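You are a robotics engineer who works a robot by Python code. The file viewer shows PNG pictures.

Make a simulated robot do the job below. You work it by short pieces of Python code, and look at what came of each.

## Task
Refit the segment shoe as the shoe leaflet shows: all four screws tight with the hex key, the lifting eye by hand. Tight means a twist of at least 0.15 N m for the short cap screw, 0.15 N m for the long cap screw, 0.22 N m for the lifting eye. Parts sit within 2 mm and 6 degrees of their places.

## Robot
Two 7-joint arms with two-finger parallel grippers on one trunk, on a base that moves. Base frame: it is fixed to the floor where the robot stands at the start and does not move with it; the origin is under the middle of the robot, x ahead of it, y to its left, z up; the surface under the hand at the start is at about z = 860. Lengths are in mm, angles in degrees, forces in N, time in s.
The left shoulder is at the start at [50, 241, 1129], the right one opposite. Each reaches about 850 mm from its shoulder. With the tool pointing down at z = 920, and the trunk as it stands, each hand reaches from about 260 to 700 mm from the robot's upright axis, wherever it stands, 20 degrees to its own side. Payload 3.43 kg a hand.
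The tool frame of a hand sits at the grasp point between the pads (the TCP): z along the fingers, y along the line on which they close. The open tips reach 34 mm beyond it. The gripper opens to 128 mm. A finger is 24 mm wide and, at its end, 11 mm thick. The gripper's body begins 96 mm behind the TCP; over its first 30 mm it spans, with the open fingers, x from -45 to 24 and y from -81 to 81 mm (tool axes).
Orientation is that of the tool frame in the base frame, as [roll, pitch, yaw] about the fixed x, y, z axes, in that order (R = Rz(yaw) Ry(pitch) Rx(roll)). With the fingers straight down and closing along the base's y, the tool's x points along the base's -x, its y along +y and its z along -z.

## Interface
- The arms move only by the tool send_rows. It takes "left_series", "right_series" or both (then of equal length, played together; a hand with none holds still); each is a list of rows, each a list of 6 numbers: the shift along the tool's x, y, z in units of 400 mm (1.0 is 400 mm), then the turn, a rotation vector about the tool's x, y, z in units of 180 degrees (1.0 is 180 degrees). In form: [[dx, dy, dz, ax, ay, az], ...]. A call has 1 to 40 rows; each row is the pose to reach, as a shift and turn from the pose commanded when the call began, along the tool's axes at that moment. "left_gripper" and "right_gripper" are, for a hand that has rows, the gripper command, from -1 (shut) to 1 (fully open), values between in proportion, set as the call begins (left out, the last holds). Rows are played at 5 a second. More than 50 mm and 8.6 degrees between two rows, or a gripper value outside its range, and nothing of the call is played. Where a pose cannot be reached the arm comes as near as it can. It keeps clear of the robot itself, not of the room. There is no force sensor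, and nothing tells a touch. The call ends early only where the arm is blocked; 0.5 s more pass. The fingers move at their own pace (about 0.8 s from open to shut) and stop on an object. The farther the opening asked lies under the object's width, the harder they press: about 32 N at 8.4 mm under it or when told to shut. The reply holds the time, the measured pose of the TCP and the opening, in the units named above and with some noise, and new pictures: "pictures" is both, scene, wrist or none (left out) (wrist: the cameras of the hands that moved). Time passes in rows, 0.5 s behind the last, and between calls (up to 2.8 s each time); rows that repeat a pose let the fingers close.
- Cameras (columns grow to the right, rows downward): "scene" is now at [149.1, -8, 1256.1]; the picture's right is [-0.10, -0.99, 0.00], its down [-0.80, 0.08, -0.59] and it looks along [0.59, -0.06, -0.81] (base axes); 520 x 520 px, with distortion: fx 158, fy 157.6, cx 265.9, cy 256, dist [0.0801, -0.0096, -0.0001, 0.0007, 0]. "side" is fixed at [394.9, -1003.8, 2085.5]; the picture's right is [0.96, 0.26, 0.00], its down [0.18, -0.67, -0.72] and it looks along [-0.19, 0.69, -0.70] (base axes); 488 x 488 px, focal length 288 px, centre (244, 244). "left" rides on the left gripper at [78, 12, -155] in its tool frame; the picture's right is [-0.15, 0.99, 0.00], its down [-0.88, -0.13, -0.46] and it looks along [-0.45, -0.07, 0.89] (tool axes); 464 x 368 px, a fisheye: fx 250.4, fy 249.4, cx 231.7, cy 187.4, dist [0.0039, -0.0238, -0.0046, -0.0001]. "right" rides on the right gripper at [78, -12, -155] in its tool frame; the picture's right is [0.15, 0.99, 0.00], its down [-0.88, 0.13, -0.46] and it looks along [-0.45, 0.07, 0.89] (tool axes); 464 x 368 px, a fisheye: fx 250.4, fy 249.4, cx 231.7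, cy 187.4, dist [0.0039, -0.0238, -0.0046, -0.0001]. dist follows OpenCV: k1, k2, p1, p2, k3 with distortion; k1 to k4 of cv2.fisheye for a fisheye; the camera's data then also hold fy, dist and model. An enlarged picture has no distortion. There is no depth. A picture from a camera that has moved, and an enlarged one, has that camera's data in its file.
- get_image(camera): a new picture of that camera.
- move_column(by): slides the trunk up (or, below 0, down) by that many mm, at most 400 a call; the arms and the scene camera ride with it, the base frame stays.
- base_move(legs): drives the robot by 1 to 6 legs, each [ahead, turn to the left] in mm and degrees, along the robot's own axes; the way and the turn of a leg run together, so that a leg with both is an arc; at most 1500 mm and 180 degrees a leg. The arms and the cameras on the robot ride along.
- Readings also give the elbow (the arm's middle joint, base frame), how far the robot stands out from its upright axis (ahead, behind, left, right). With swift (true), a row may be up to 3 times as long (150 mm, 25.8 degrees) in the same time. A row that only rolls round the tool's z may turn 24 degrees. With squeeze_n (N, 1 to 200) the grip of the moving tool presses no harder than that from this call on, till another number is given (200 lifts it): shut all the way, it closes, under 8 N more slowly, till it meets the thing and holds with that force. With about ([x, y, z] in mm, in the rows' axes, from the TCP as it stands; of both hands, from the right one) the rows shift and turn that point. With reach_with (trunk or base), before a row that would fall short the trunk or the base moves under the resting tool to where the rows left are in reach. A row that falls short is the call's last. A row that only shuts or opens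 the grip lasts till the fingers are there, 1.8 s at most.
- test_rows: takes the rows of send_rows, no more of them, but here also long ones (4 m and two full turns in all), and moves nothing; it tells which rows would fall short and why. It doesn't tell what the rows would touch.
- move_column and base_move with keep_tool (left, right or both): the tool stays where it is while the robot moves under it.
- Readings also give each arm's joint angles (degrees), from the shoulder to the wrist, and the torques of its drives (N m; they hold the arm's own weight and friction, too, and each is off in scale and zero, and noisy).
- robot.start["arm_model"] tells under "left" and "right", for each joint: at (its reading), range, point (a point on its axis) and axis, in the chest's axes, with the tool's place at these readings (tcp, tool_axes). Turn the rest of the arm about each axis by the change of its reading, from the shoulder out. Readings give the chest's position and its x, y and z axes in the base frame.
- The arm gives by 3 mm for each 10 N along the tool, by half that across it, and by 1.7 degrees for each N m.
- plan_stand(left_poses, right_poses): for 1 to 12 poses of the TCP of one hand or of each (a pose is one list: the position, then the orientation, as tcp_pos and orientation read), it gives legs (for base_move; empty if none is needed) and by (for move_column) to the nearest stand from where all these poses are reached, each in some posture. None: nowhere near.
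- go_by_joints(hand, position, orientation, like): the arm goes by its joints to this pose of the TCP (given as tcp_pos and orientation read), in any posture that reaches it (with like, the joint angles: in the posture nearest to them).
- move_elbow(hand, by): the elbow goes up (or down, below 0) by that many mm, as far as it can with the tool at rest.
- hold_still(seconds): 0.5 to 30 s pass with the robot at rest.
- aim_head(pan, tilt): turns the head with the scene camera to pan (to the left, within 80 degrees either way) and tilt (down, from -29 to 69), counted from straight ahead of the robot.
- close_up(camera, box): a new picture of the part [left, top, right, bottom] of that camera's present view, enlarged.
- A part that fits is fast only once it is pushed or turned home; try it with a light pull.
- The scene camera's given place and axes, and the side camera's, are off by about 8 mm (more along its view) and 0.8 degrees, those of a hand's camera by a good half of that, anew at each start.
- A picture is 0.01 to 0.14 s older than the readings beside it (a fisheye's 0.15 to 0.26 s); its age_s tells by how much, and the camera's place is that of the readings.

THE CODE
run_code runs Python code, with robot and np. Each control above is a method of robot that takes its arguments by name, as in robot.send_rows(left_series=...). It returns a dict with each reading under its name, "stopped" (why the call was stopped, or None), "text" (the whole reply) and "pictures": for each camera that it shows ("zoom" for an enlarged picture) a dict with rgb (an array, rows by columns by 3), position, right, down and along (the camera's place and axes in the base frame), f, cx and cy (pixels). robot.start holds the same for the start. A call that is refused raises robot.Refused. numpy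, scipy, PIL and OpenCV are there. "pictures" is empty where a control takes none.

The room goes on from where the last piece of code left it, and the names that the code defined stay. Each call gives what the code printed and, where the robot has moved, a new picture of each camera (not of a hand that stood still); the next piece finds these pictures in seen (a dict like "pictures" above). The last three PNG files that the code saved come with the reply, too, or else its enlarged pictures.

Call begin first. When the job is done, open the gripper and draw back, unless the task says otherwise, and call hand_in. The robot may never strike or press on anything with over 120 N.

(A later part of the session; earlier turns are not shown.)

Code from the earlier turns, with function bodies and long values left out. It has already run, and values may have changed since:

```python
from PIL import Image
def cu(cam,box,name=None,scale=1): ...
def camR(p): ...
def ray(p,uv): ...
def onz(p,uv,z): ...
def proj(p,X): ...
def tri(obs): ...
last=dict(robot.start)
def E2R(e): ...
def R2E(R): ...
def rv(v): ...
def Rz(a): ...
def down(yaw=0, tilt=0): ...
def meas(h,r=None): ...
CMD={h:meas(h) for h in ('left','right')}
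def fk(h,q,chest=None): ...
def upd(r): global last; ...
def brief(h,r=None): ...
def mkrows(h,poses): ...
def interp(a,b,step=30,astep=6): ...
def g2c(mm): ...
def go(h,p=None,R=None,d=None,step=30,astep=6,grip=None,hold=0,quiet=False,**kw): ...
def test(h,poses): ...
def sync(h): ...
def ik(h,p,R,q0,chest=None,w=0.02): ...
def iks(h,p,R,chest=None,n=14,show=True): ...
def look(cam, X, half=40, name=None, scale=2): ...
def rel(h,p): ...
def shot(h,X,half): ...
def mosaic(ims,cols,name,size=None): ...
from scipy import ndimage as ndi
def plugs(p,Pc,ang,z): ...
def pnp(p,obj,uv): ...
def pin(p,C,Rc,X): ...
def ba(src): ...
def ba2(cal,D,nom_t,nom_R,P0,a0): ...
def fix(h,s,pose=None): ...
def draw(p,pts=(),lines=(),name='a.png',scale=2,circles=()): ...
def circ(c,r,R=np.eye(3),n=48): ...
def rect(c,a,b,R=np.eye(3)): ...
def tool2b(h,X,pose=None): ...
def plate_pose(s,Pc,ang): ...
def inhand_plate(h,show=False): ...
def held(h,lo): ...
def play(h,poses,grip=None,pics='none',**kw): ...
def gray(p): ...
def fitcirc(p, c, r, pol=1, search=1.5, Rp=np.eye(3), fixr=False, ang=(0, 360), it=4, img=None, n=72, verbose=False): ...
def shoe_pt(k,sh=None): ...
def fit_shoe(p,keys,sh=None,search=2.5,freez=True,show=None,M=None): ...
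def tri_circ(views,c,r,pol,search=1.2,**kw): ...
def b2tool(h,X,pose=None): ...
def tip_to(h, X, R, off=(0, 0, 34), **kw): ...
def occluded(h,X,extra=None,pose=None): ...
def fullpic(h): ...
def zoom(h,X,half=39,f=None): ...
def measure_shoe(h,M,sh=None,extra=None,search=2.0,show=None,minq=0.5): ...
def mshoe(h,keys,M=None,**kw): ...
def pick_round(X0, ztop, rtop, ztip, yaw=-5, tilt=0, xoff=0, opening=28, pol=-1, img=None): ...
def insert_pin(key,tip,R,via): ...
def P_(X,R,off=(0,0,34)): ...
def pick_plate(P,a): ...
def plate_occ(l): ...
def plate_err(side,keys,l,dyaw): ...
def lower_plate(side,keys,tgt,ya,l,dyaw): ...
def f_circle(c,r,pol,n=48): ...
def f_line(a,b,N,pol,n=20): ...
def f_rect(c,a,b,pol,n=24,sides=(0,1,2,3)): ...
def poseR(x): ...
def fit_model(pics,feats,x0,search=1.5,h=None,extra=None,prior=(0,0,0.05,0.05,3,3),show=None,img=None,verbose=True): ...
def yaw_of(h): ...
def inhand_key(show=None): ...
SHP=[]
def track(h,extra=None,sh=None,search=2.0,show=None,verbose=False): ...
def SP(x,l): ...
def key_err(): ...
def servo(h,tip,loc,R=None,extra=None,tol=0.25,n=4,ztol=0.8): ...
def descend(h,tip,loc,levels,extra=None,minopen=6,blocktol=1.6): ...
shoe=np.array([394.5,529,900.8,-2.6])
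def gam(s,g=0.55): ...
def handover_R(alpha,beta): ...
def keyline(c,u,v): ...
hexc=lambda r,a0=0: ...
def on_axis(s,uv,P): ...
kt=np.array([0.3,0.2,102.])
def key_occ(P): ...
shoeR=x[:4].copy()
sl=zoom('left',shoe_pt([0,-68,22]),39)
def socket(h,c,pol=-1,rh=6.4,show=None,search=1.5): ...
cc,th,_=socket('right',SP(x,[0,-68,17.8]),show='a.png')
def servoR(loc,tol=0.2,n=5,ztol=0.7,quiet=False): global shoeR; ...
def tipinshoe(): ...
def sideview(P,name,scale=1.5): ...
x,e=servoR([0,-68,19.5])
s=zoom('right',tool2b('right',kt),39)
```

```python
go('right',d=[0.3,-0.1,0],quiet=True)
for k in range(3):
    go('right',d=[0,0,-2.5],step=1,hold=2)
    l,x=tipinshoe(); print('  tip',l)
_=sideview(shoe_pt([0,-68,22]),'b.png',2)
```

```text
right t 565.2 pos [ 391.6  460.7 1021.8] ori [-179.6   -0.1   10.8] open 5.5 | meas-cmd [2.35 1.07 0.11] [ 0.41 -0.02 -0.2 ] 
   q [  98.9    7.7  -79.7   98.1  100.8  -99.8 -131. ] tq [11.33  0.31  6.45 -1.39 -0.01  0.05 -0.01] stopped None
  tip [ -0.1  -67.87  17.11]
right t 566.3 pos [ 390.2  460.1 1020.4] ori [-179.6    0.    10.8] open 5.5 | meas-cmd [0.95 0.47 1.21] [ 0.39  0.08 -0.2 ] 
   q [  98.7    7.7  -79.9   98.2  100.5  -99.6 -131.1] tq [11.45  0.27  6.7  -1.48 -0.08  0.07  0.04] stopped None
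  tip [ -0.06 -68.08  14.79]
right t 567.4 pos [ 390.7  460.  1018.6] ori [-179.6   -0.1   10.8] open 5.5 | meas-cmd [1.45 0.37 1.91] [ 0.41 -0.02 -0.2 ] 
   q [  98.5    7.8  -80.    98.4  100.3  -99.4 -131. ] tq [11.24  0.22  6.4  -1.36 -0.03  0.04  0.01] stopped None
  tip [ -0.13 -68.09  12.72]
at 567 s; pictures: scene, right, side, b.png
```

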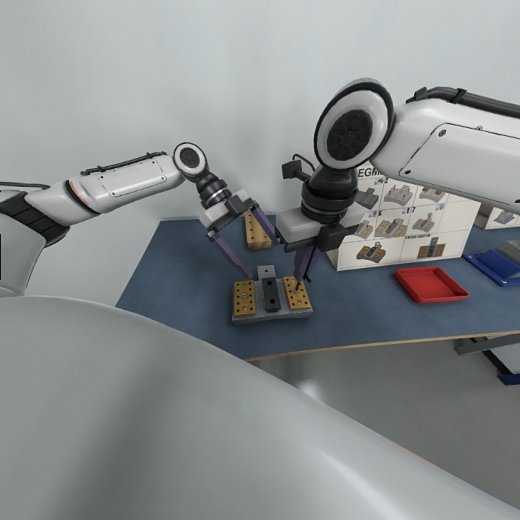

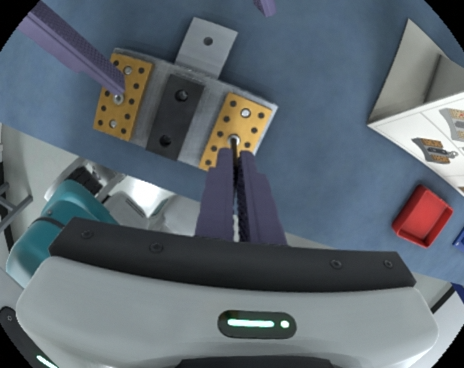

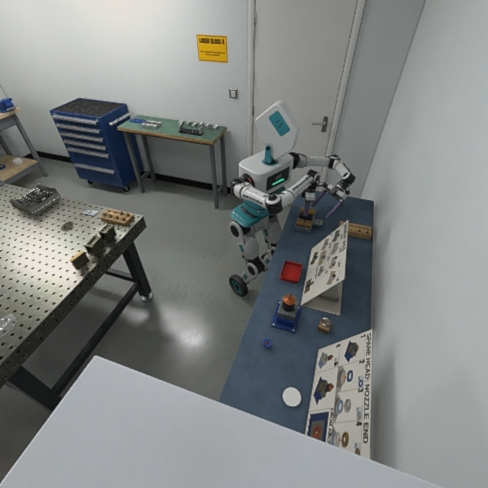

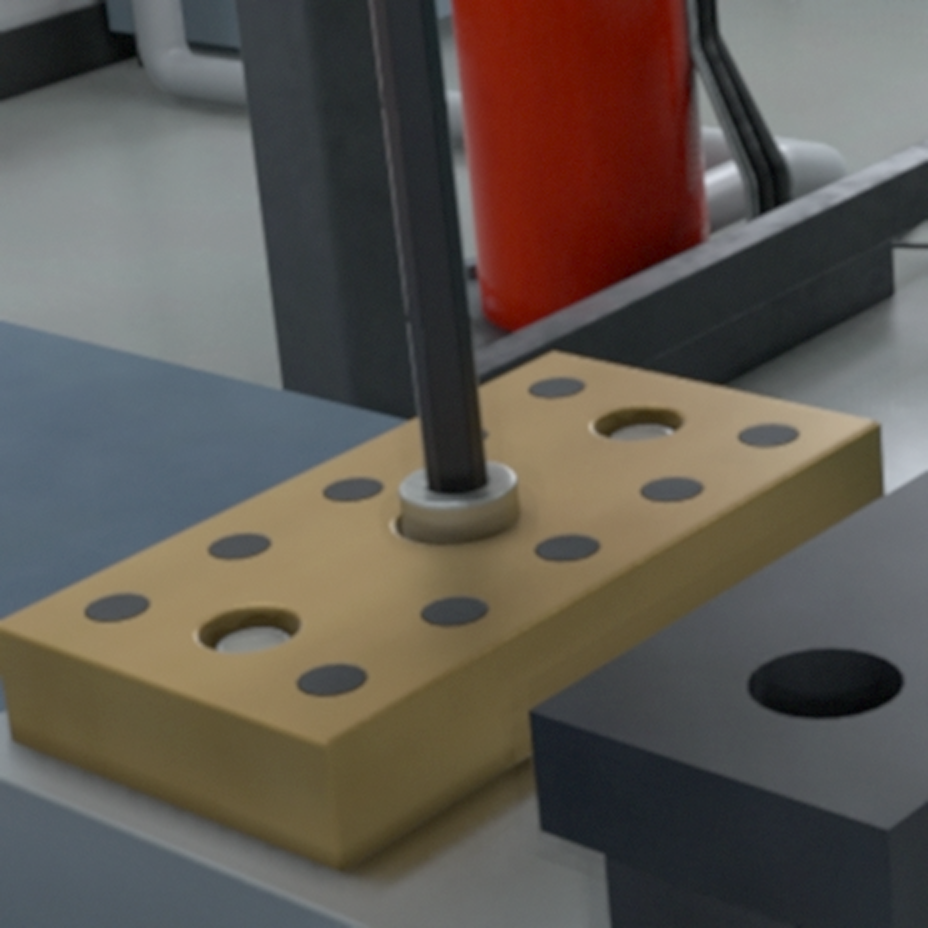

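```python
shoeL=shoe.copy()
def head_height(loc,zr=(11,20),feats=None,top=14,rh=6.35,show=None):
    global shoeL
    s=zoom('left',shoe_pt([loc[0],loc[1],top+2],shoeL),39)
    x=fit_model([s],feats or [f for f in SHP if abs(f[0][:,1].mean()-loc[1])<30],np.r_[shoeL[:4],-0.4,0],search=2.5,prior=(0,0,0.3,0.3,30,30),verbose=False)
    g=ndi.gaussian_filter(gray(s),0.7); zs=np.arange(zr[0],zr[1],0.05)
    az=np.arctan2(*(s['position']-x[:3])[1::-1])-np.radians(x[3]); a=az+np.radians(np.linspace(-50,50,21))
    X=np.stack([loc[0]+rh*np.cos(a)[None,:]+0*zs[:,None],loc[1]+rh*np.sin(a)[None,:]+0*zs[:,None],zs[:,None]+0*a[None,:]],-1).reshape(-1,3)@poseR(x).T+x[:3]
    uv=proj(s,X); v=ndi.map_coordinates(g,[uv[:,1],uv[:,0]],order=1).reshape(len(zs),-1).mean(1)
    dv=ndi.gaussian_filter1d(v,2,order=1); z=zs[dv.argmax()]
    if show:
        im=draw(gam(s,0.7),lines=[circ(SP(x,[loc[0],loc[1],z]),rh)],name=None,scale=2); u=np.clip((proj(s,SP(x,[loc[0],loc[1],top]))*2).astype(int),150,777)
        return z,im[u[1]-150:u[1]+150,u[0]-150:u[0]+150][::-1,::-1].copy()
    return z
for k in range(2):
    go('right',d=[0,0,-1.2],step=1,hold=2)
    l,x=tipinshoe(); print('  tip',l)
ims=[]
z,im=head_height([0,-68],show=True); ims.append(im); print('head',z)
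def roll(h,da,rate=6,dz=0):
    P,R=CMD[h]; n=int(np.ceil(abs(da)/rate))
    r=play(h,[(P+[0,0,dz*k/n],Rz(da*k/n)@R) for k in range(1,n+1)]); return r
for k in range(2):
    roll('right',-30,6); brief('right')
    l,x=tipinshoe(); z,im=head_height([0,-68],show=True); ims.append(im); print('  tip',l,'head %.2f'%z)
mosaic(ims,3,'a.png')
```

```text
right t 568.3 pos [ 390.6  460.  1018.6] ori [-179.6   -0.1   10.8] open 5.5 | meas-cmd [1.35 0.37 3.11] [ 0.41 -0.02 -0.2 ] 
   q [  98.4    7.8  -80.    98.5  100.2  -99.4 -130.9] tq [10.22 -0.15  5.07 -1.09 -0.02  0.1   0.01] stopped None
  tip [ -0.13 -68.09  12.68]
right t 569.2 pos [ 390.5  460.1 1018.6] ori [-179.6   -0.2   10.8] open 5.5 | meas-cmd [1.25 0.47 4.31] [ 0.43 -0.12 -0.2 ] 
   q [  98.4    7.8  -80.    98.5  100.2  -99.4 -130.9] tq [ 9.42 -0.45  4.57 -0.97 -0.02  0.13  0.  ] stopped None
  tip [ -0.18 -68.09  12.69]
head 17.850000000000097
right t 570.7 pos [ 391.   459.9 1018.5] ori [-179.7    0.4  -18.8] open 5.5 | meas-cmd [1.75 0.27 4.21] [0.41 0.28 0.2 ] 
   q [ 100.     8.1  -82.2   98.3  101.7  -97.3 -102.1] tq [ 9.06  0.92  4.46 -1.06 -0.26 -0.14  0.06] stopped None
  tip [ -0.11 -67.99  12.51] head 17.70
right t 572.2 pos [ 391.   460.4 1018.4] ori [180.    0.2 -49.1] open 5.5 | meas-cmd [1.75 0.77 4.11] [ 0.15  0.13 -0.1 ] 
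   q [102.8   8.2 -84.3  98.  104.  -95.5 -72.2] tq [ 9.86 -0.03  3.94 -1.08 -0.36 -0.1   0.04] stopped None
  tip [ -0.01 -67.84  12.38] head 17.60
at 572 s; pictures: scene, right, side, a.png
```

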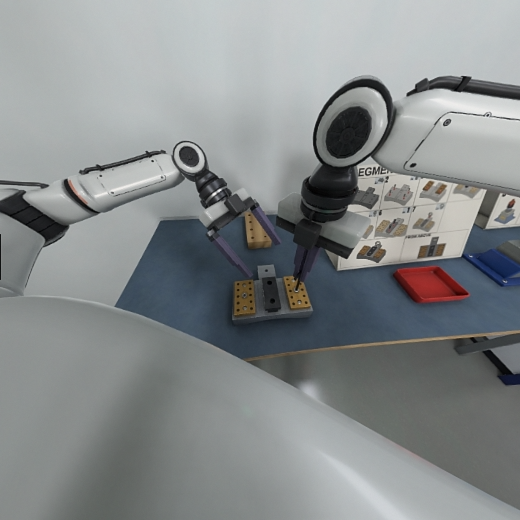

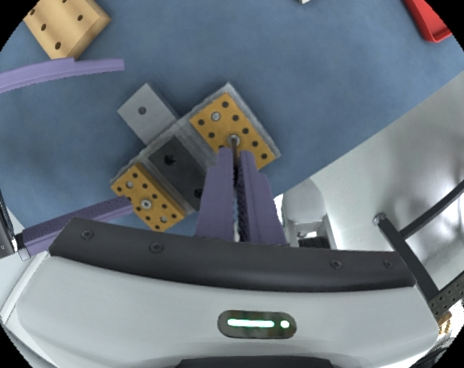

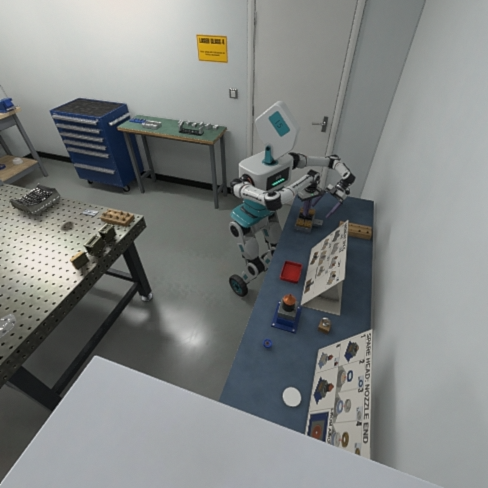

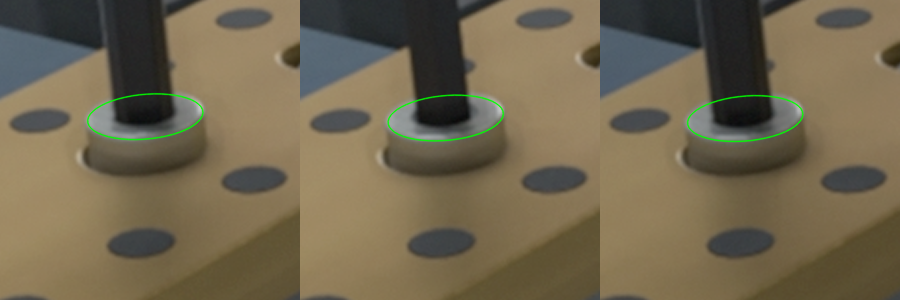

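```python
YAW=131.
def tq7(): return last['right_joint torques'][6]
def stroke(loc,yend,stepdeg=30,hh=None,tmax=0.13,pitch=1.3,log=True):
    global YAW
    while YAW>yend+0.1:
        da=min(stepdeg,YAW-yend); roll('right',-da,6,dz=-pitch*da/360); YAW-=da; held('right',3)
        t=tq7(); o=last['right_opening']
        if log: print('   yaw %.0f j7 %.0f tq %.2f open %.1f'%(YAW,last['right_joint angles'][6],t,o),end='')
        if t>tmax or o>6.3: print(' <- resistance'); return False
    print(); return True
def reenter(loc,ztop,back,depth=5.15,pre=1.5):
    global YAW
    go('right',d=[0,0,depth+pre+4],step=3,hold=1,quiet=True)
    roll('right',back,20); YAW+=back
    go('right',hold=1,quiet=True)
    x,e=servoR([loc[0],loc[1],ztop+1.5],tol=0.35,n=3,quiet=True)
    return enter(loc,ztop,e,depth,pre)
def enter(loc,ztop,e,depth=5.15,pre=1.5):
    go('right',d=[e[0]*0.5,e[1]*0.5,e[2]-1.5-2.5],step=1,hold=2,quiet=True)
    l,x=tipinshoe()
    if l[2]>ztop-1.2:
        print('  on the rim',l)
        for w in (5,-10,5):
            roll('right',w,2.5); l,x=tipinshoe(); print('   wiggle',w,l)
        if l[2]>ztop-1.2: return False
    go('right',d=[0,0,-(l[2]-(ztop-depth))-pre],step=1,hold=2,quiet=True)
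    l,x=tipinshoe(); print('  entered: tip',l,'depth %.2f'%(ztop-l[2]),'tq',last['right_joint torques'])
    return ztop-l[2]>depth-1.2
loc=[0,-68]
go('right',d=[0,0,0.7],quiet=True)
ok=stroke(loc,-49); z=head_height(loc); print('head %.2f'%z,tipinshoe()[0])
ok=reenter(loc,z,240)
_=sideview(shoe_pt([0,-68,22]),'b.png',1.5)
```

```text
yaw 101 j7 -42 tq 0.02 open 5.5   yaw 71 j7 -13 tq 0.06 open 5.5   yaw 41 j7 16 tq 0.04 open 5.5   yaw 11 j7 45 tq 0.03 open 5.5   yaw -19 j7 74 tq 0.06 open 5.5   yaw -49 j7 103 tq -0.02 open 5.5
head 17.00 [  0.51 -68.12  11.89]
  on the rim [  0.23 -67.35  16.67]
   wiggle 5 [  0.22 -67.36  16.62]
   wiggle -10 [  0.23 -67.27  16.67]
   wiggle 5 [  0.3  -67.3   16.73]
at 591 s; pictures: scene, right, side, b.png
```

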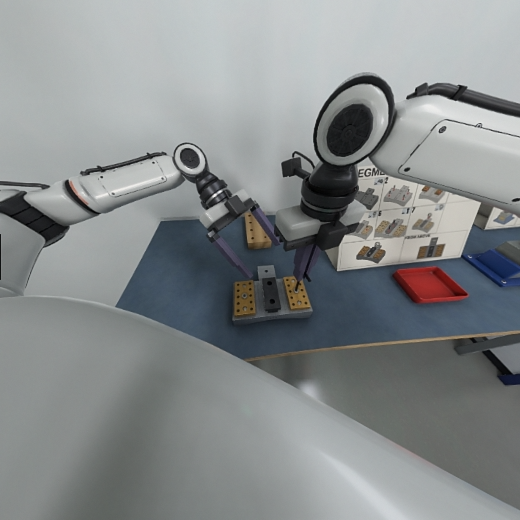

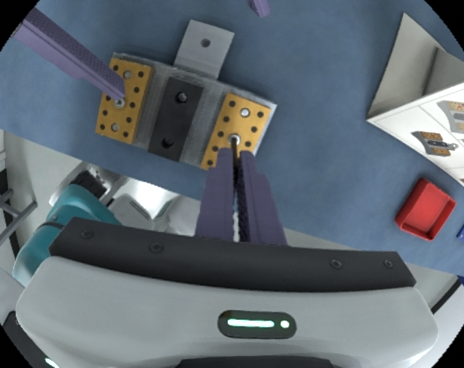

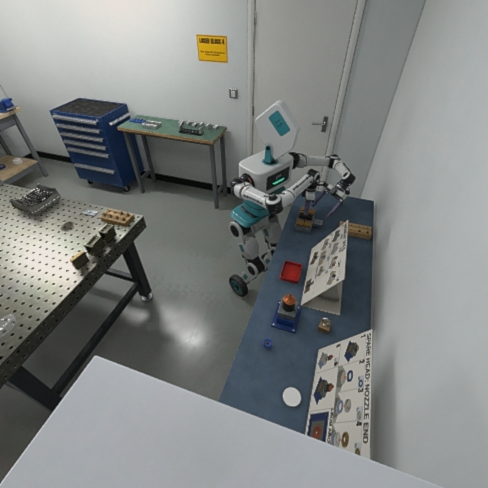

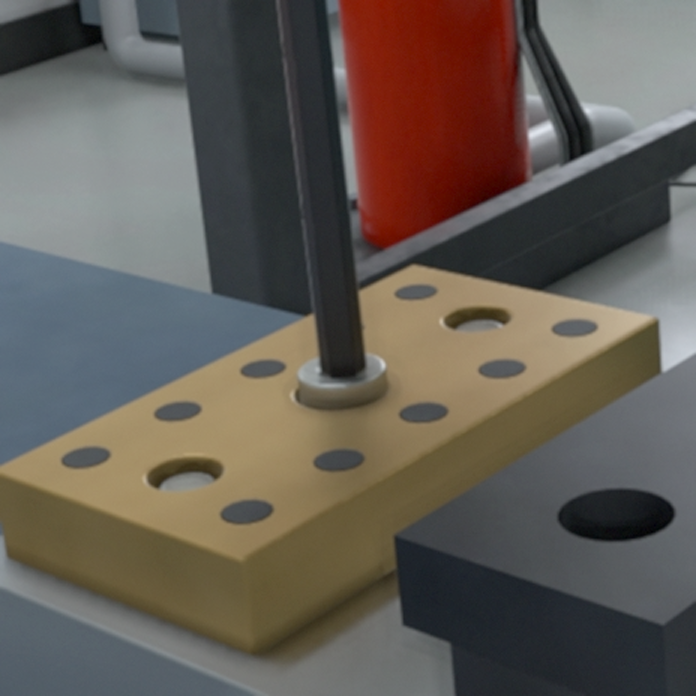

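```python
def enter(loc,ztop,e=None,depth=5.15,pre=1.5):
    if e is not None: go('right',d=[e[0]*0.5,e[1]*0.5,e[2]-1.5-2.3],step=1,hold=2,quiet=True)
    l,x=tipinshoe()
    for k in range(7):
        if l[2]<ztop-1.1: break
        err=poseR(x)@np.array([loc[0]-l[0],loc[1]-l[1],0]); print('  on the rim',l)
        if k%3==2:
            for w in (7,-14,7): roll('right',w,2.5)
        else:
            # lift a little, shift, set down again
            P,R=CMD['right']; P2=P+[err[0],err[1],0]
            play('right',[(P+[0,0,1.6],R),(P+[0,0,3],R),(P2+[0,0,3],R),(P2+[0,0,3],R),(P2+[0,0,2],R),(P2+[0,0,1],R),(P2,R),(P2,R)])
        l,x=tipinshoe()
    else: return False
    go('right',d=[0,0,-(l[2]-(ztop-depth))-pre],step=1,hold=2,quiet=True)
    l,x=tipinshoe(); print('  entered: tip',l,'depth %.2f'%(ztop-l[2]),'tq',last['right_joint torques'])
    return ztop-l[2]>depth-1.2
ok=enter(loc,z)
if ok:
    ok=stroke(loc,-49); z=head_height(loc); print('head %.2f'%z,tipinshoe()[0])
    ok=reenter(loc,z,240)
if ok:
    ok=stroke(loc,-49); z=head_height(loc); print('head %.2f'%z,tipinshoe()[0])
_=sideview(shoe_pt([0,-68,22]),'b.png',1.5)
```

```text
on the rim [  0.3  -67.3   16.73]
  entered: tip [ -0.11 -68.01  11.66] depth 5.34 tq [10.16, -0.68, 5.04, -1.12, 0.02, 0.08, 0.01]
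   yaw 161 j7 -101 tq 0.03 open 5.5   yaw 131 j7 -72 tq 0.07 open 5.5   yaw 101 j7 -42 tq 0.04 open 5.5   yaw 71 j7 -13 tq 0.04 open 5.5   yaw 41 j7 16 tq 0.05 open 5.5   yaw 11 j7 46 tq -0.05 open 5.5   yaw -19 j7 75 tq 0.05 open 5.5   yaw -49 j7 104 tq 0.06 open 5.5
head 16.10 [  0.45 -68.1   11.15]
  on the rim [ -0.04 -67.92  15.33]
  on the rim [ -0.02 -67.05  15.87]
  on the rim [ -0.23 -68.04  16.1 ]
  entered: tip [  0.1  -68.2   11.14] depth 4.96 tq [11.08, -0.09, 5.7, -1.26, -0.54, 0.24, 0.03]
   yaw 161 j7 -101 tq 0.06 open 5.5   yaw 131 j7 -71 tq 0.04 open 5.5   yaw 101 j7 -42 tq 0.06 open 5.5   yaw 71 j7 -12 tq 0.02 open 5.5   yaw 41 j7 17 tq 0.07 open 5.5   yaw 11 j7 47 tq 0.03 open 5.5   yaw -19 j7 76 tq 0.05 open 5.5   yaw -49 j7 105 tq 0.05 open 5.5
head 15.30 [  0.48 -68.09  10.29]
at 630 s; pictures: scene, right, side, b.png
```

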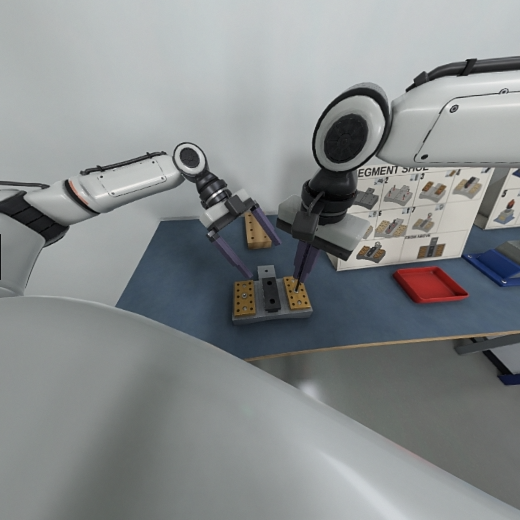

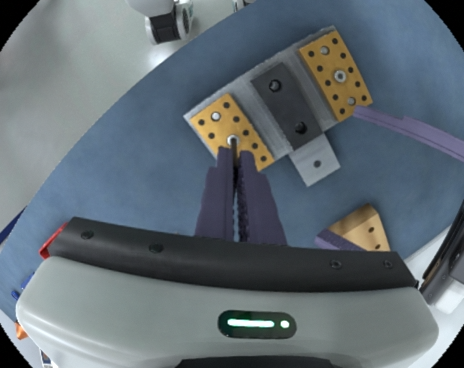

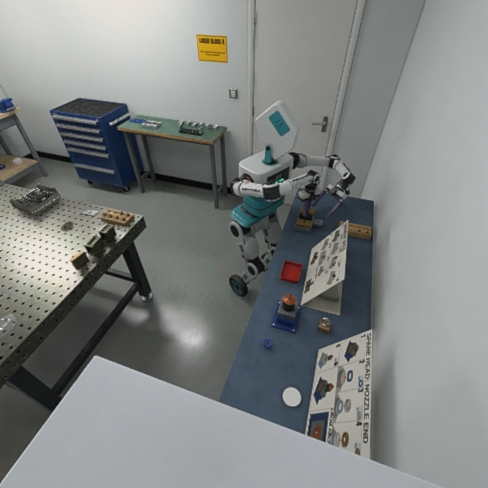

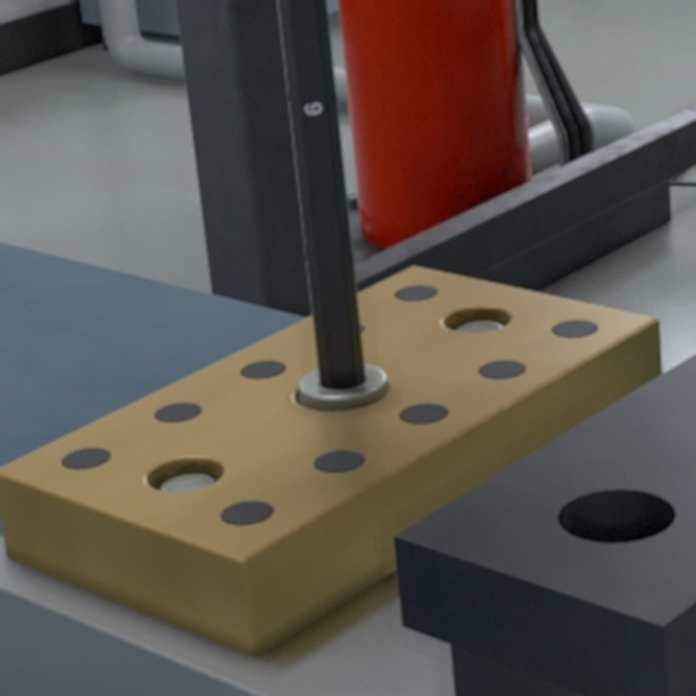

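```python
import inspect
ok=reenter(loc,z,240); print(ok,YAW)
if ok:
    r=stroke(loc,-49,20); print(r,YAW)
    z2,im=head_height(loc,show=True); print('head',z2); Image.fromarray(im).save('hh.png')
```

```text
on the rim [ -0.01 -68.06  14.37]
  entered: tip [ -0.05 -68.07  10.26] depth 5.04 tq [9.86, -0.09, 5.14, -1.02, 0.03, 0.16, 0.03]
True 191.0
   yaw 171 j7 -112 tq 0.05 open 5.5   yaw 151 j7 -92 tq 0.04 open 5.5   yaw 131 j7 -72 tq 0.05 open 5.5   yaw 111 j7 -52 tq 0.05 open 5.5   yaw 91 j7 -33 tq 0.02 open 5.5   yaw 71 j7 -13 tq 0.04 open 5.5   yaw 51 j7 6 tq 0.07 open 5.5   yaw 31 j7 26 tq 0.05 open 5.5   yaw 11 j7 45 tq 0.07 open 5.5   yaw -9 j7 65 tq 0.05 open 5.5   yaw -29 j7 84 tq 0.01 open 5.5   yaw -49 j7 103 tq 0.04 open 5.5
True -49.0
head 14.55000000000005
at 654 s; pictures: scene, side, hh.png
```

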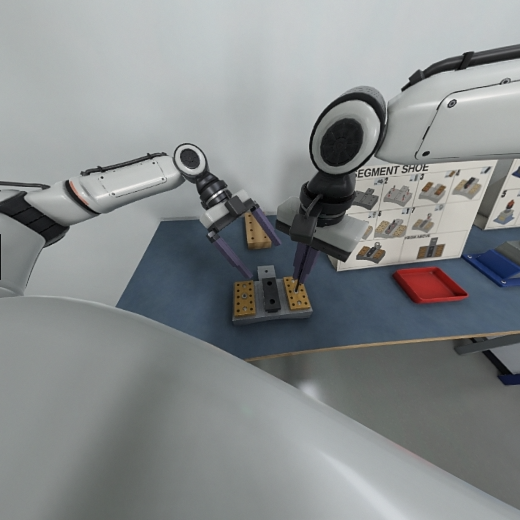

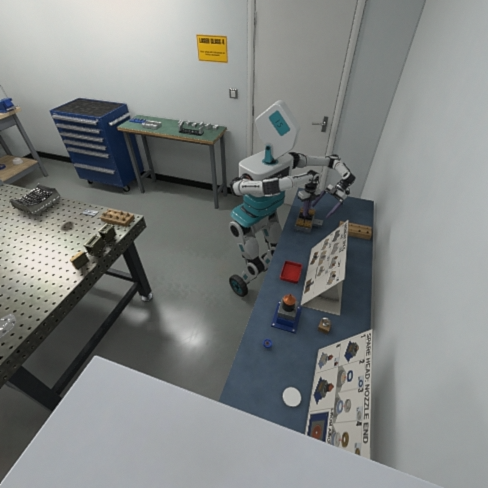

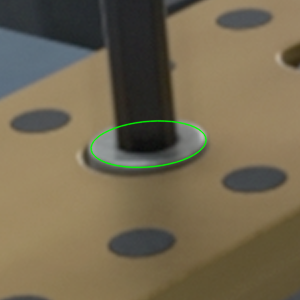

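```python
z=14.5
ok=reenter(loc,z,240); print(ok,YAW)
if ok:
    r=stroke(loc,-49,12); print(r,YAW)
    z2,im=head_height(loc,show=True); print('head',z2); Image.fromarray(im).save('hh.png')
```

```text
entered: tip [  0.   -68.22   9.55] depth 4.95 tq [10.8, 0.69, 5.2, -1.03, -0.11, -0.41, 0.01]
True 191.0
   yaw 179 j7 -119 tq 0.05 open 5.5   yaw 167 j7 -107 tq 0.06 open 5.5   yaw 155 j7 -95 tq 0.02 open 5.5   yaw 143 j7 -84 tq 0.06 open 5.5   yaw 131 j7 -71 tq 0.02 open 5.5   yaw 119 j7 -60 tq 0.06 open 5.5   yaw 107 j7 -48 tq 0.04 open 5.5   yaw 95 j7 -36 tq 0.02 open 5.5   yaw 83 j7 -24 tq 0.04 open 5.5   yaw 71 j7 -13 tq 0.06 open 5.5   yaw 59 j7 -1 tq 0.02 open 5.5   yaw 47 j7 11 tq 0.05 open 5.5   yaw 35 j7 22 tq 0.04 open 5.5   yaw 23 j7 34 tq 0.03 open 5.5   yaw 11 j7 46 tq 0.08 open 5.5   yaw -1 j7 58 tq -0.03 open 5.5   yaw -13 j7 69 tq 0.06 open 5.5   yaw -25 j7 81 tq 0.07 open 5.5   yaw -37 j7 92 tq -0.01 open 5.5   yaw -49 j7 104 tq 0.04 open 5.5
True -49.0
head 13.85000000000004
at 678 s; pictures: scene, side, hh.png
```

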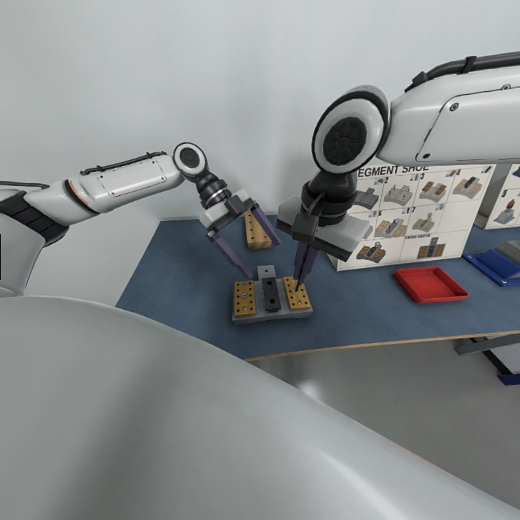

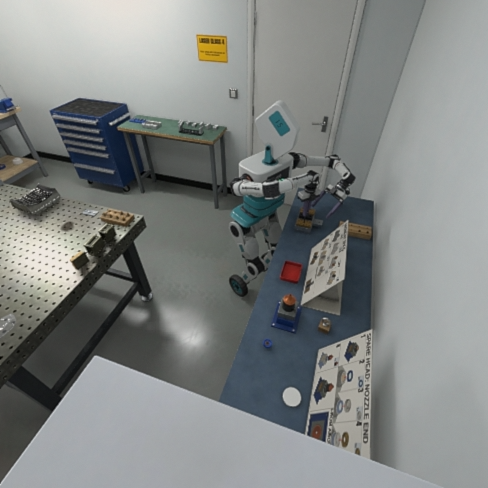

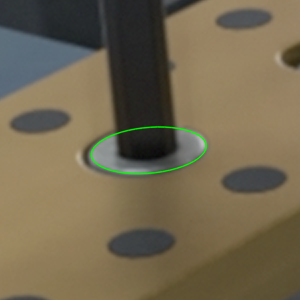

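```python
z=13.7
ok=reenter(loc,z,240); print(ok,YAW)
if ok:
    r=stroke(loc,-49,8); print(r,YAW)
    z2,im=head_height(loc,show=True); print('head',z2); Image.fromarray(im).save('hh.png')
```

```text
entered: tip [  0.01 -67.99   8.67] depth 5.03 tq [9.57, -0.74, 5.02, -0.61, 0.37, 0.17, 0.0]
True 191.0
   yaw 183 j7 -123 tq 0.05 open 5.5   yaw 175 j7 -115 tq 0.04 open 5.5   yaw 167 j7 -107 tq 0.04 open 5.5   yaw 159 j7 -100 tq 0.07 open 5.5   yaw 151 j7 -91 tq 0.06 open 5.5   yaw 143 j7 -83 tq 0.06 open 5.5   yaw 135 j7 -75 tq 0.05 open 5.5   yaw 127 j7 -67 tq -0.03 open 5.5   yaw 119 j7 -60 tq 0.04 open 5.5   yaw 111 j7 -52 tq 0.06 open 5.5   yaw 103 j7 -44 tq 0.03 open 5.5   yaw 95 j7 -35 tq 0.07 open 5.5   yaw 87 j7 -28 tq 0.01 open 5.5   yaw 79 j7 -20 tq 0.03 open 5.5   yaw 71 j7 -12 tq 0.04 open 5.5   yaw 63 j7 -4 tq 0.03 open 5.5   yaw 55 j7 4 tq 0.02 open 5.5   yaw 47 j7 11 tq 0.02 open 5.5   yaw 39 j7 19 tq 0.05 open 5.5   yaw 31 j7 27 tq 0.05 open 5.5   yaw 23 j7 35 tq 0.04 open 5.5   yaw 15 j7 43 tq 0.06 open 5.5   yaw 7 j7 51 tq 0.04 open 5.5   yaw -1 j7 58 tq 0.03 open 5.5   yaw -9 j7 66 tq 0.06 open 5.5   yaw -17 j7 74 tq 0.07 open 5.5   yaw -25 j7 81 tq 0.10 open 5.5   yaw -33 j7 89 tq 0.14 open 5.5 <- resistance
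False -33.0
head 18.400000000000105
at 707 s; pictures: scene, right, side, hh.png
```

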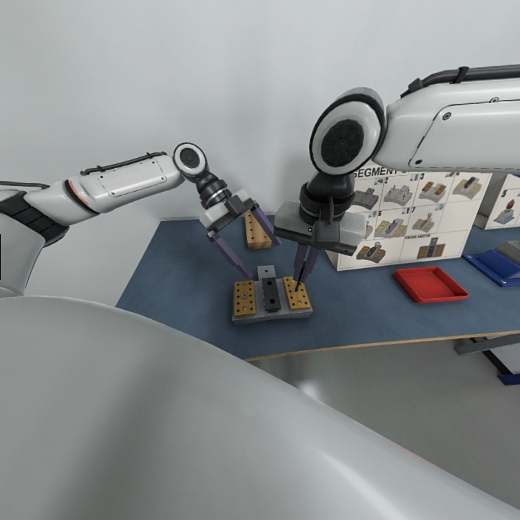

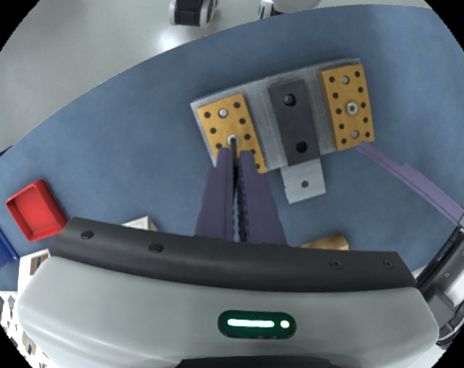

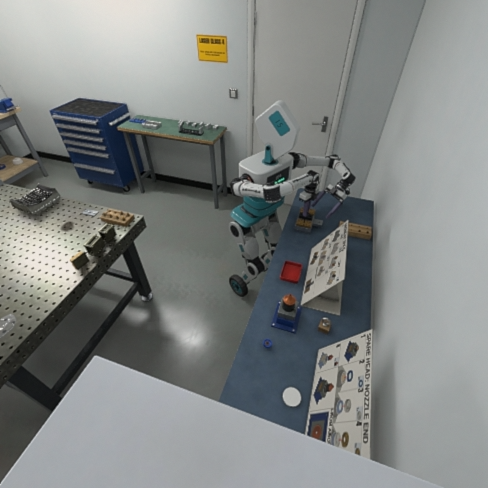

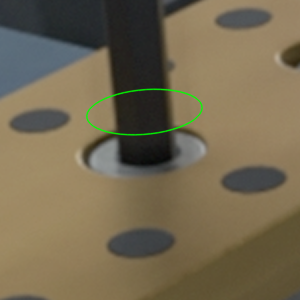

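```python
def tqavg(h='right',n=3):
    v=[]
    for i in range(n):
        go(h,hold=0,quiet=True); v.append(last[h+'_joint torques'][6])
    return np.mean(v)
def tighten(target=0.3,maxdeg=28,stepdeg=4):
    global YAW
    done=0
    while done<maxdeg:
        roll('right',-stepdeg,4); YAW-=stepdeg; done+=stepdeg
        t0=tq7(); t=tqavg(n=2); t=(2*t+t0)/3
        l,x=tipinshoe()
        print('   yaw %.0f j7 %.1f tq %.2f (first %.2f) open %.1f tip'%(YAW,last['right_joint angles'][6],t,t0,last['right_opening']),l,'shoe',x[:4])
        if t>=target or last['right_opening']>6.6: return t
    return t
tighten(0.3,16)
```

```text
yaw -37 j7 93.2 tq 0.13 (first 0.16) open 5.5 tip [  0.56 -67.94   7.86] shoe [393.67 528.43 899.72  -4.11]
   yaw -41 j7 97.2 tq 0.14 (first 0.13) open 5.5 tip [  0.49 -68.08   7.8 ] shoe [393.55 528.6  899.82  -3.91]
   yaw -45 j7 100.8 tq 0.16 (first 0.19) open 5.5 tip [  0.3  -68.22   7.84] shoe [394.22 528.7  899.89  -4.27]
   yaw -49 j7 104.8 tq 0.10 (first 0.07) open 5.5 tip [  0.23 -68.22   7.74] shoe [394.01 528.68 899.6   -4.01]
at 712 s; pictures: scene, right, side, 1495_zoom.png, 1500_zoom.png, 1501_zoom.png
```

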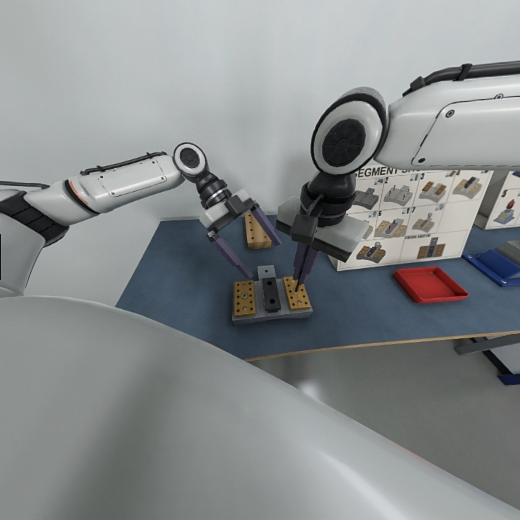

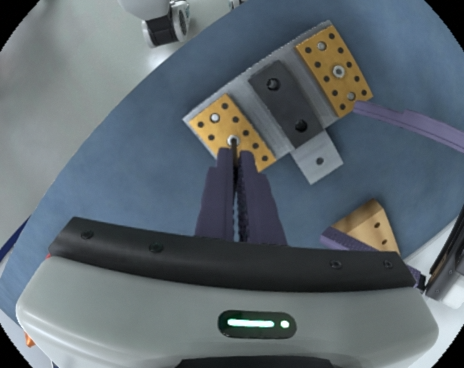

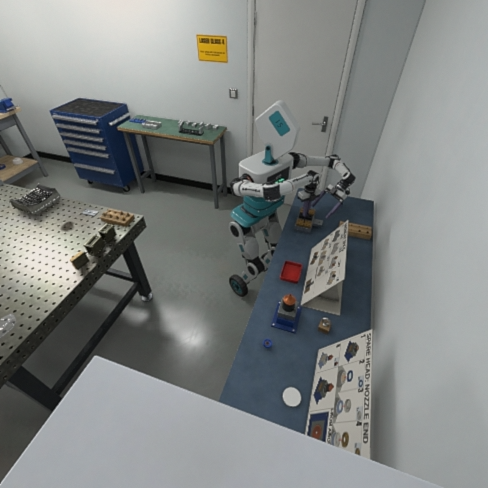

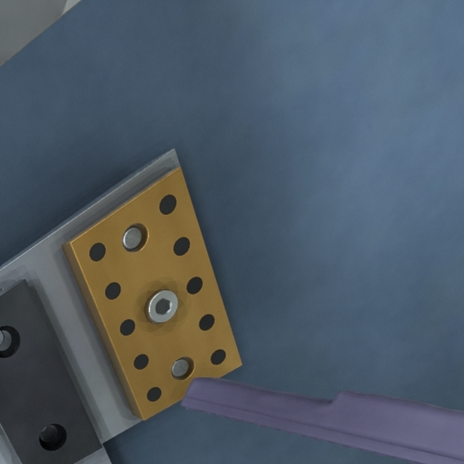

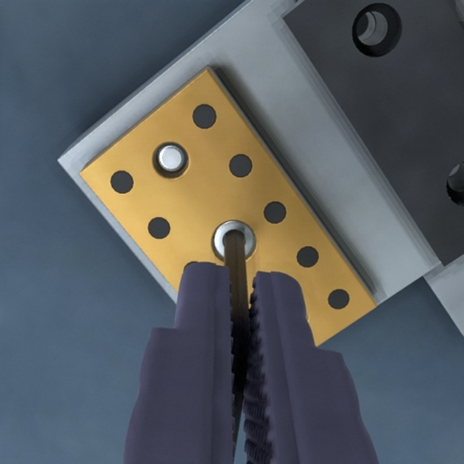

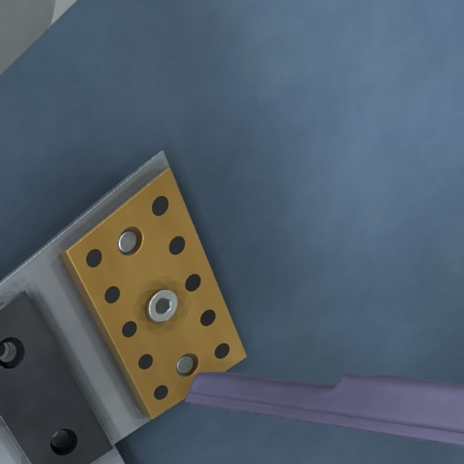

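```python
p1=cu('right',[180,120,300,260],'k1.png',2)
s=zoom('left',shoe_pt([0,-68,16],shoeL),39)
x=fit_model([s],[f for f in SHP if abs(f[0][:,1].mean()+68)<30],np.r_[shoeL[:4],-0.4,0],search=2.5,prior=(0,0,0.3,0.3,30,30),verbose=False); print(x,shoeL)
sideview(tool2b('right',[0,0,30]),'k2.png')
print(last['right_joint torques'])
```

```text
[395.13 527.89 901.95  -3.51   0.67   0.49] [394.5 529.  900.8  -2.6]
[9.66, 0.92, 5.19, -1.82, 0.45, -0.11, 0.12]
at 712 s; pictures: k1.png, k2.png
```

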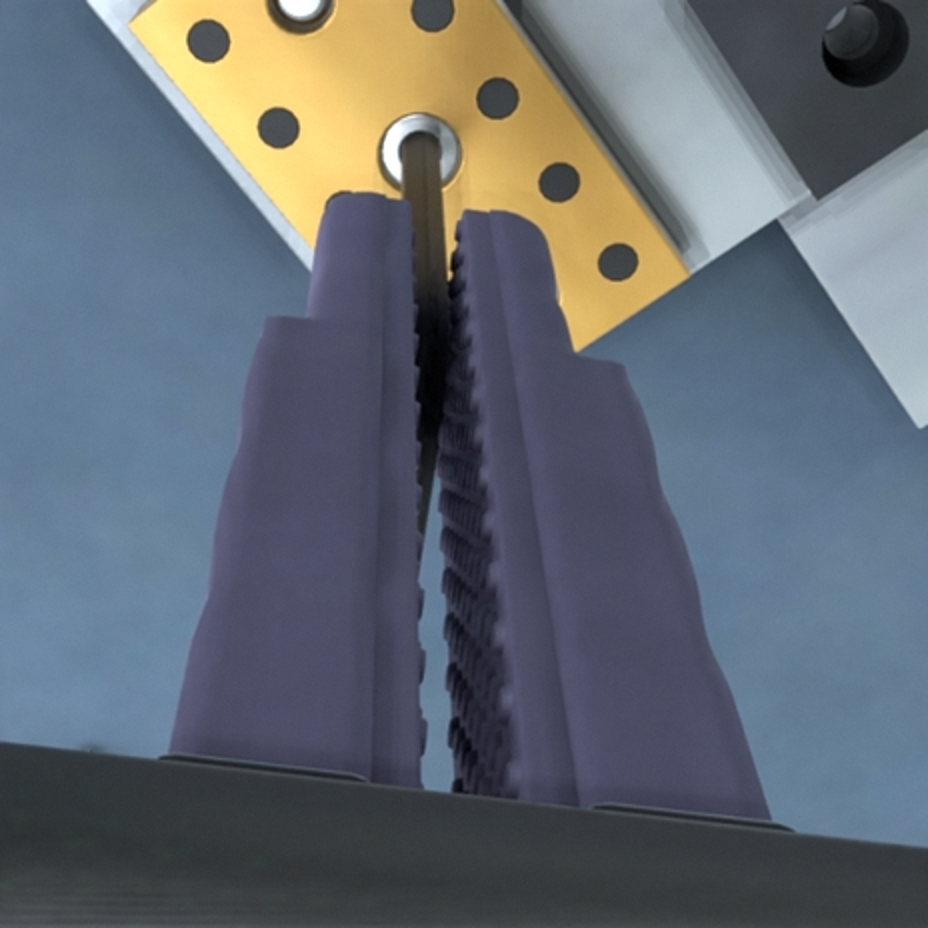

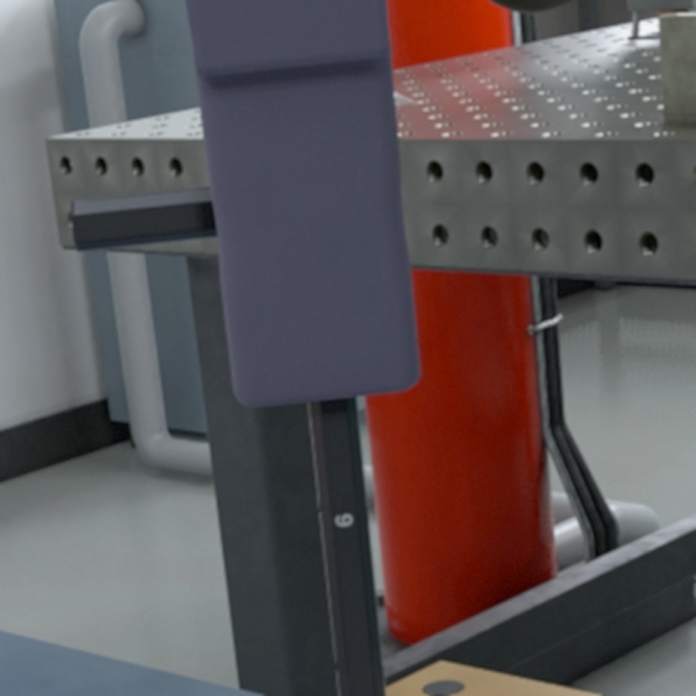

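```python
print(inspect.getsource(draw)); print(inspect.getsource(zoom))
P=tool2b('right',[-12,0,25])
s=zoom('left',P,39)
L=[np.array([tool2b('right',[0,0,10]),tool2b('right',[0,0,60])])]
for tw in (-20,0,20):
    d=Rz(tw)@np.array([-1,0,0.])
    L.append(np.array([tool2b('right',np.array([0,0,10])+d*30),tool2b('right',np.array([0,0,10])+d*30+[0,0,6])]))
    L.append(np.array([tool2b('right',np.array([0,0,10])),tool2b('right',np.array([0,0,10])+d*30)]))
im=draw(gam(s,0.7),lines=L,name=None,scale=2); Image.fromarray(im[::-1,::-1]).save('k2.png')
print(b2tool('right',s['position']))
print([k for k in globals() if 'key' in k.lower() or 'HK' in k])
```

```text
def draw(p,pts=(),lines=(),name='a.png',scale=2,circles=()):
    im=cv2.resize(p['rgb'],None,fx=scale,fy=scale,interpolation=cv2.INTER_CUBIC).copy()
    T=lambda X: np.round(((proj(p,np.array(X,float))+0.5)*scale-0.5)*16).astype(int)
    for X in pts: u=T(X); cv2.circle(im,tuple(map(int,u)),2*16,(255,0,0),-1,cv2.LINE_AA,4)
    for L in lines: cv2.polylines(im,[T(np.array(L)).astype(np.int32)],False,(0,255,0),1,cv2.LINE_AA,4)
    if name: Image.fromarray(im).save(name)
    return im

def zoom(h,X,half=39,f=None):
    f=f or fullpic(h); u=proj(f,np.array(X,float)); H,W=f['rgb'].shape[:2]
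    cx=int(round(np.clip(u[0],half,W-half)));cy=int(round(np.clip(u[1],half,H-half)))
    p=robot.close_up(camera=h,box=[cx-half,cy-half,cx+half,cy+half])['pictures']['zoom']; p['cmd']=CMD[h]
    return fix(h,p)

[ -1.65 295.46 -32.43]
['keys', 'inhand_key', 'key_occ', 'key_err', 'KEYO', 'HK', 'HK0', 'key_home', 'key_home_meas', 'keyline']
at 712 s; pictures: k2.png
```

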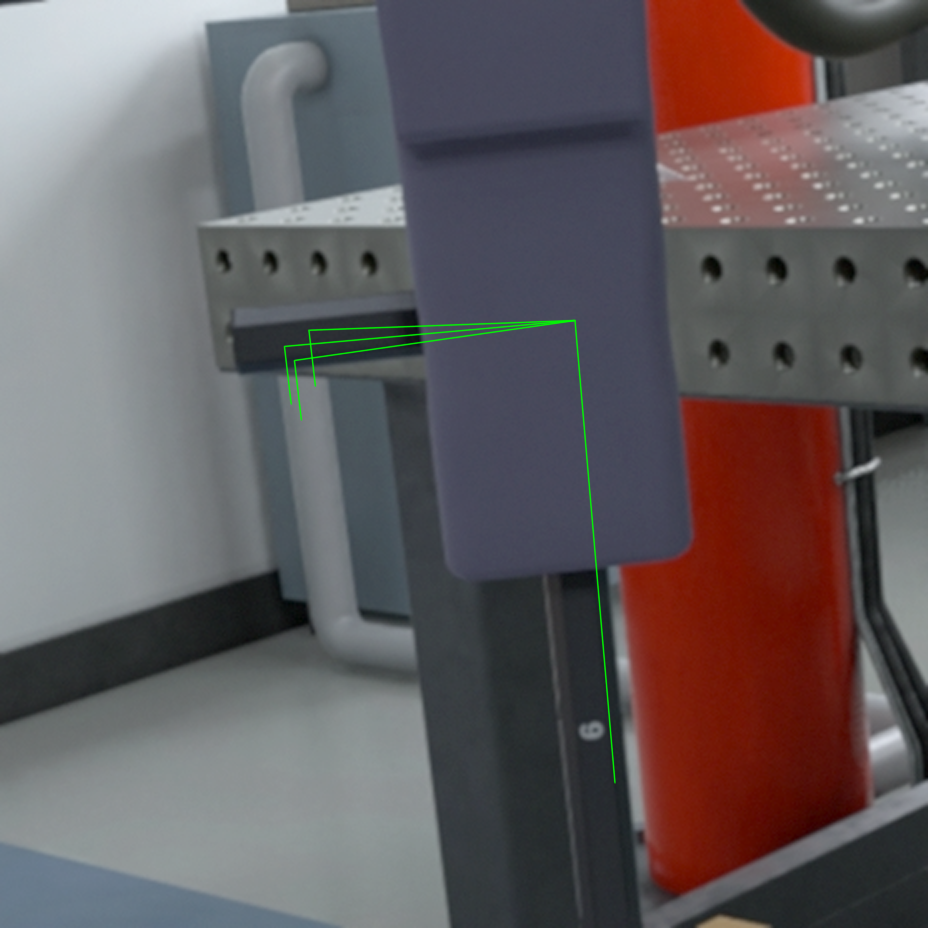

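```python
ims=[]
def keylook():
    P=tool2b('right',[0,0,54]); s=zoom('left',P,39); im=draw(gam(s,0.6),name=None,scale=3)
    u=np.clip((proj(s,tool2b('right',[-2,0,54]))*3).astype(int),150,464*3-150)
    return im[u[1]-150:u[1]+150,u[0]-110:u[0]+110][::-1,::-1].copy()
ims.append(keylook())
for k in range(6):
    t=tighten(0.3,5,5); ims.append(keylook())
    if t>=0.3: break
Image.fromarray(np.hstack(ims)).save('k2.png')
```

```text
yaw -54 j7 109.5 tq 0.21 (first 0.22) open 5.5 tip [  0.2  -68.24   7.76] shoe [394.41 528.7  899.76  -4.29]
   yaw -59 j7 114.0 tq 0.23 (first 0.22) open 5.5 tip [  0.1  -68.22   7.81] shoe [394.53 528.68 899.77  -4.26]
   yaw -64 j7 118.8 tq 0.25 (first 0.25) open 5.5 tip [  0.06 -68.24   7.81] shoe [394.57 528.67 899.51  -4.24]
   yaw -69 j7 123.7 tq 0.28 (first 0.28) open 5.5 tip [  0.01 -68.26   7.82] shoe [394.63 528.71 899.8   -4.2 ]
   yaw -74 j7 128.4 tq 0.28 (first 0.30) open 5.5 tip [ -0.11 -68.33   7.63] shoe [394.94 528.73 899.75  -4.32]
   yaw -79 j7 132.7 tq 0.32 (first 0.34) open 5.5 tip [ -0.25 -68.37   7.63] shoe [395.56 528.7  899.67  -4.69]
at 719 s; pictures: scene, right, side, k2.png
```

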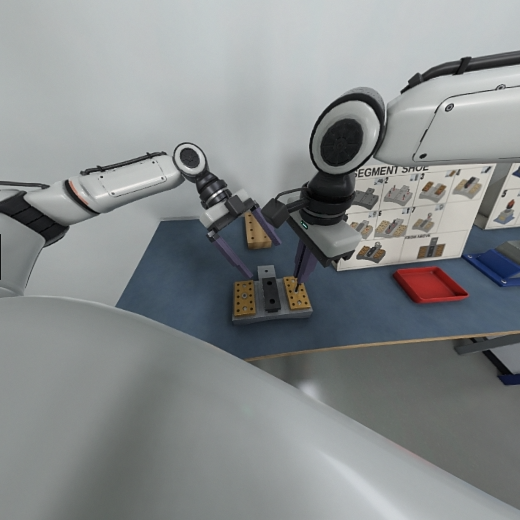

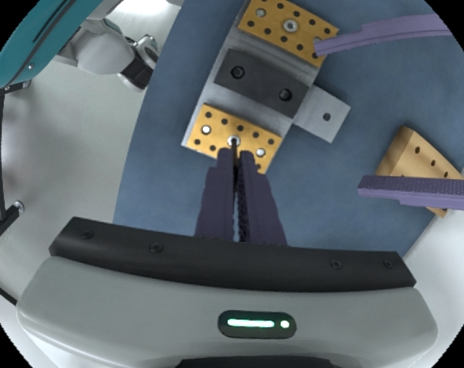

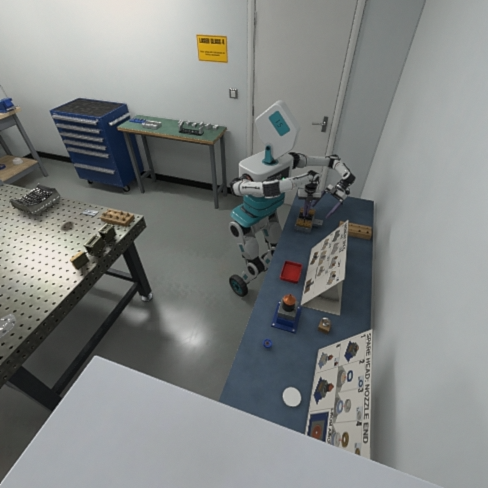

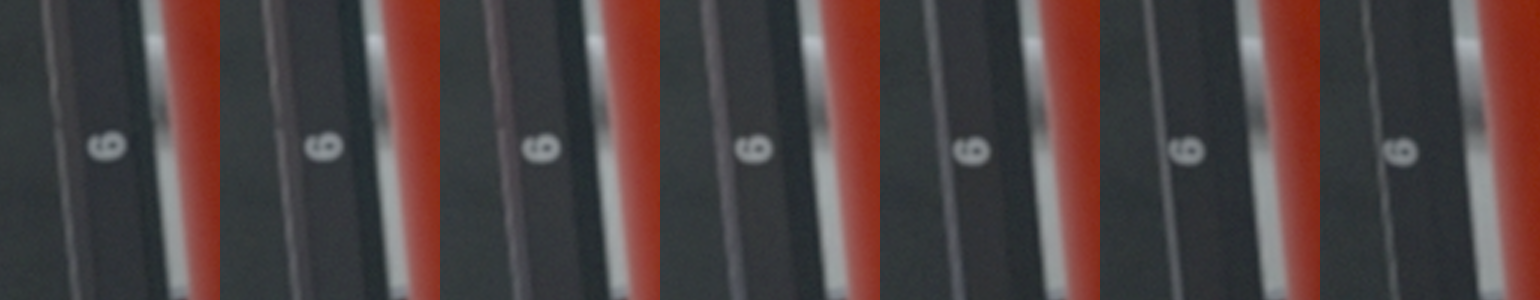

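```python
for k in range(3):
    roll('right',3,3); YAW+=3; t=tqavg(n=3); print(YAW,t)
    if t<0.07: break
go('right',d=[0,0,8],step=2,hold=1); print(tipinshoe(), last['right_joint torques'])
go('right',d=[0,0,35],step=8,hold=1); held('right',3)
print(CMD['left'][0], last['left_joint angles'], last['left_elbow'] if 'left_elbow' in last else list(last.keys()))
```

```text
-76.0 0.003333333333333334
right t 721.8 pos [ 390.8  459.6 1021.7] ori [-180.    -0.5  104.1] open 5.5 | meas-cmd [ 1.34 -0.68  4.14] [0.49 0.12 0.1 ] 
   q [115.8   8.1 -97.8  98.2 115.2 -82.8 130.2] tq [10.57  1.87  5.82 -2.92  0.03  0.01 -0.03] stopped None
(array([ -0.03, -67.6 ,  14.67]), array([394.58, 527.91, 900.3 ,  -4.06,  -0.55,  -0.69])) [10.57, 1.87, 5.82, -2.92, 0.03, 0.01, -0.03]
right t 723.3 pos [ 390.5  461.2 1053.6] ori [-180.    -0.5  104.1] open 5.5 | meas-cmd [1.04 0.92 1.04] [0.49 0.12 0.1 ] 
   q [119.2   8.1 -95.8  95.6 119.  -86.  128.5] tq [10.75  1.32  5.87 -3.51  0.06 -0.12 -0.07] stopped None
[490. 545. 990.] [71.8, 62.1, -66.1, 106.9, 123.4, -76.6, -61.1] [511.8, 944.8, 1106.4]
at 723 s; pictures: scene, right, side, 1567_zoom.png, 1568_zoom.png
```

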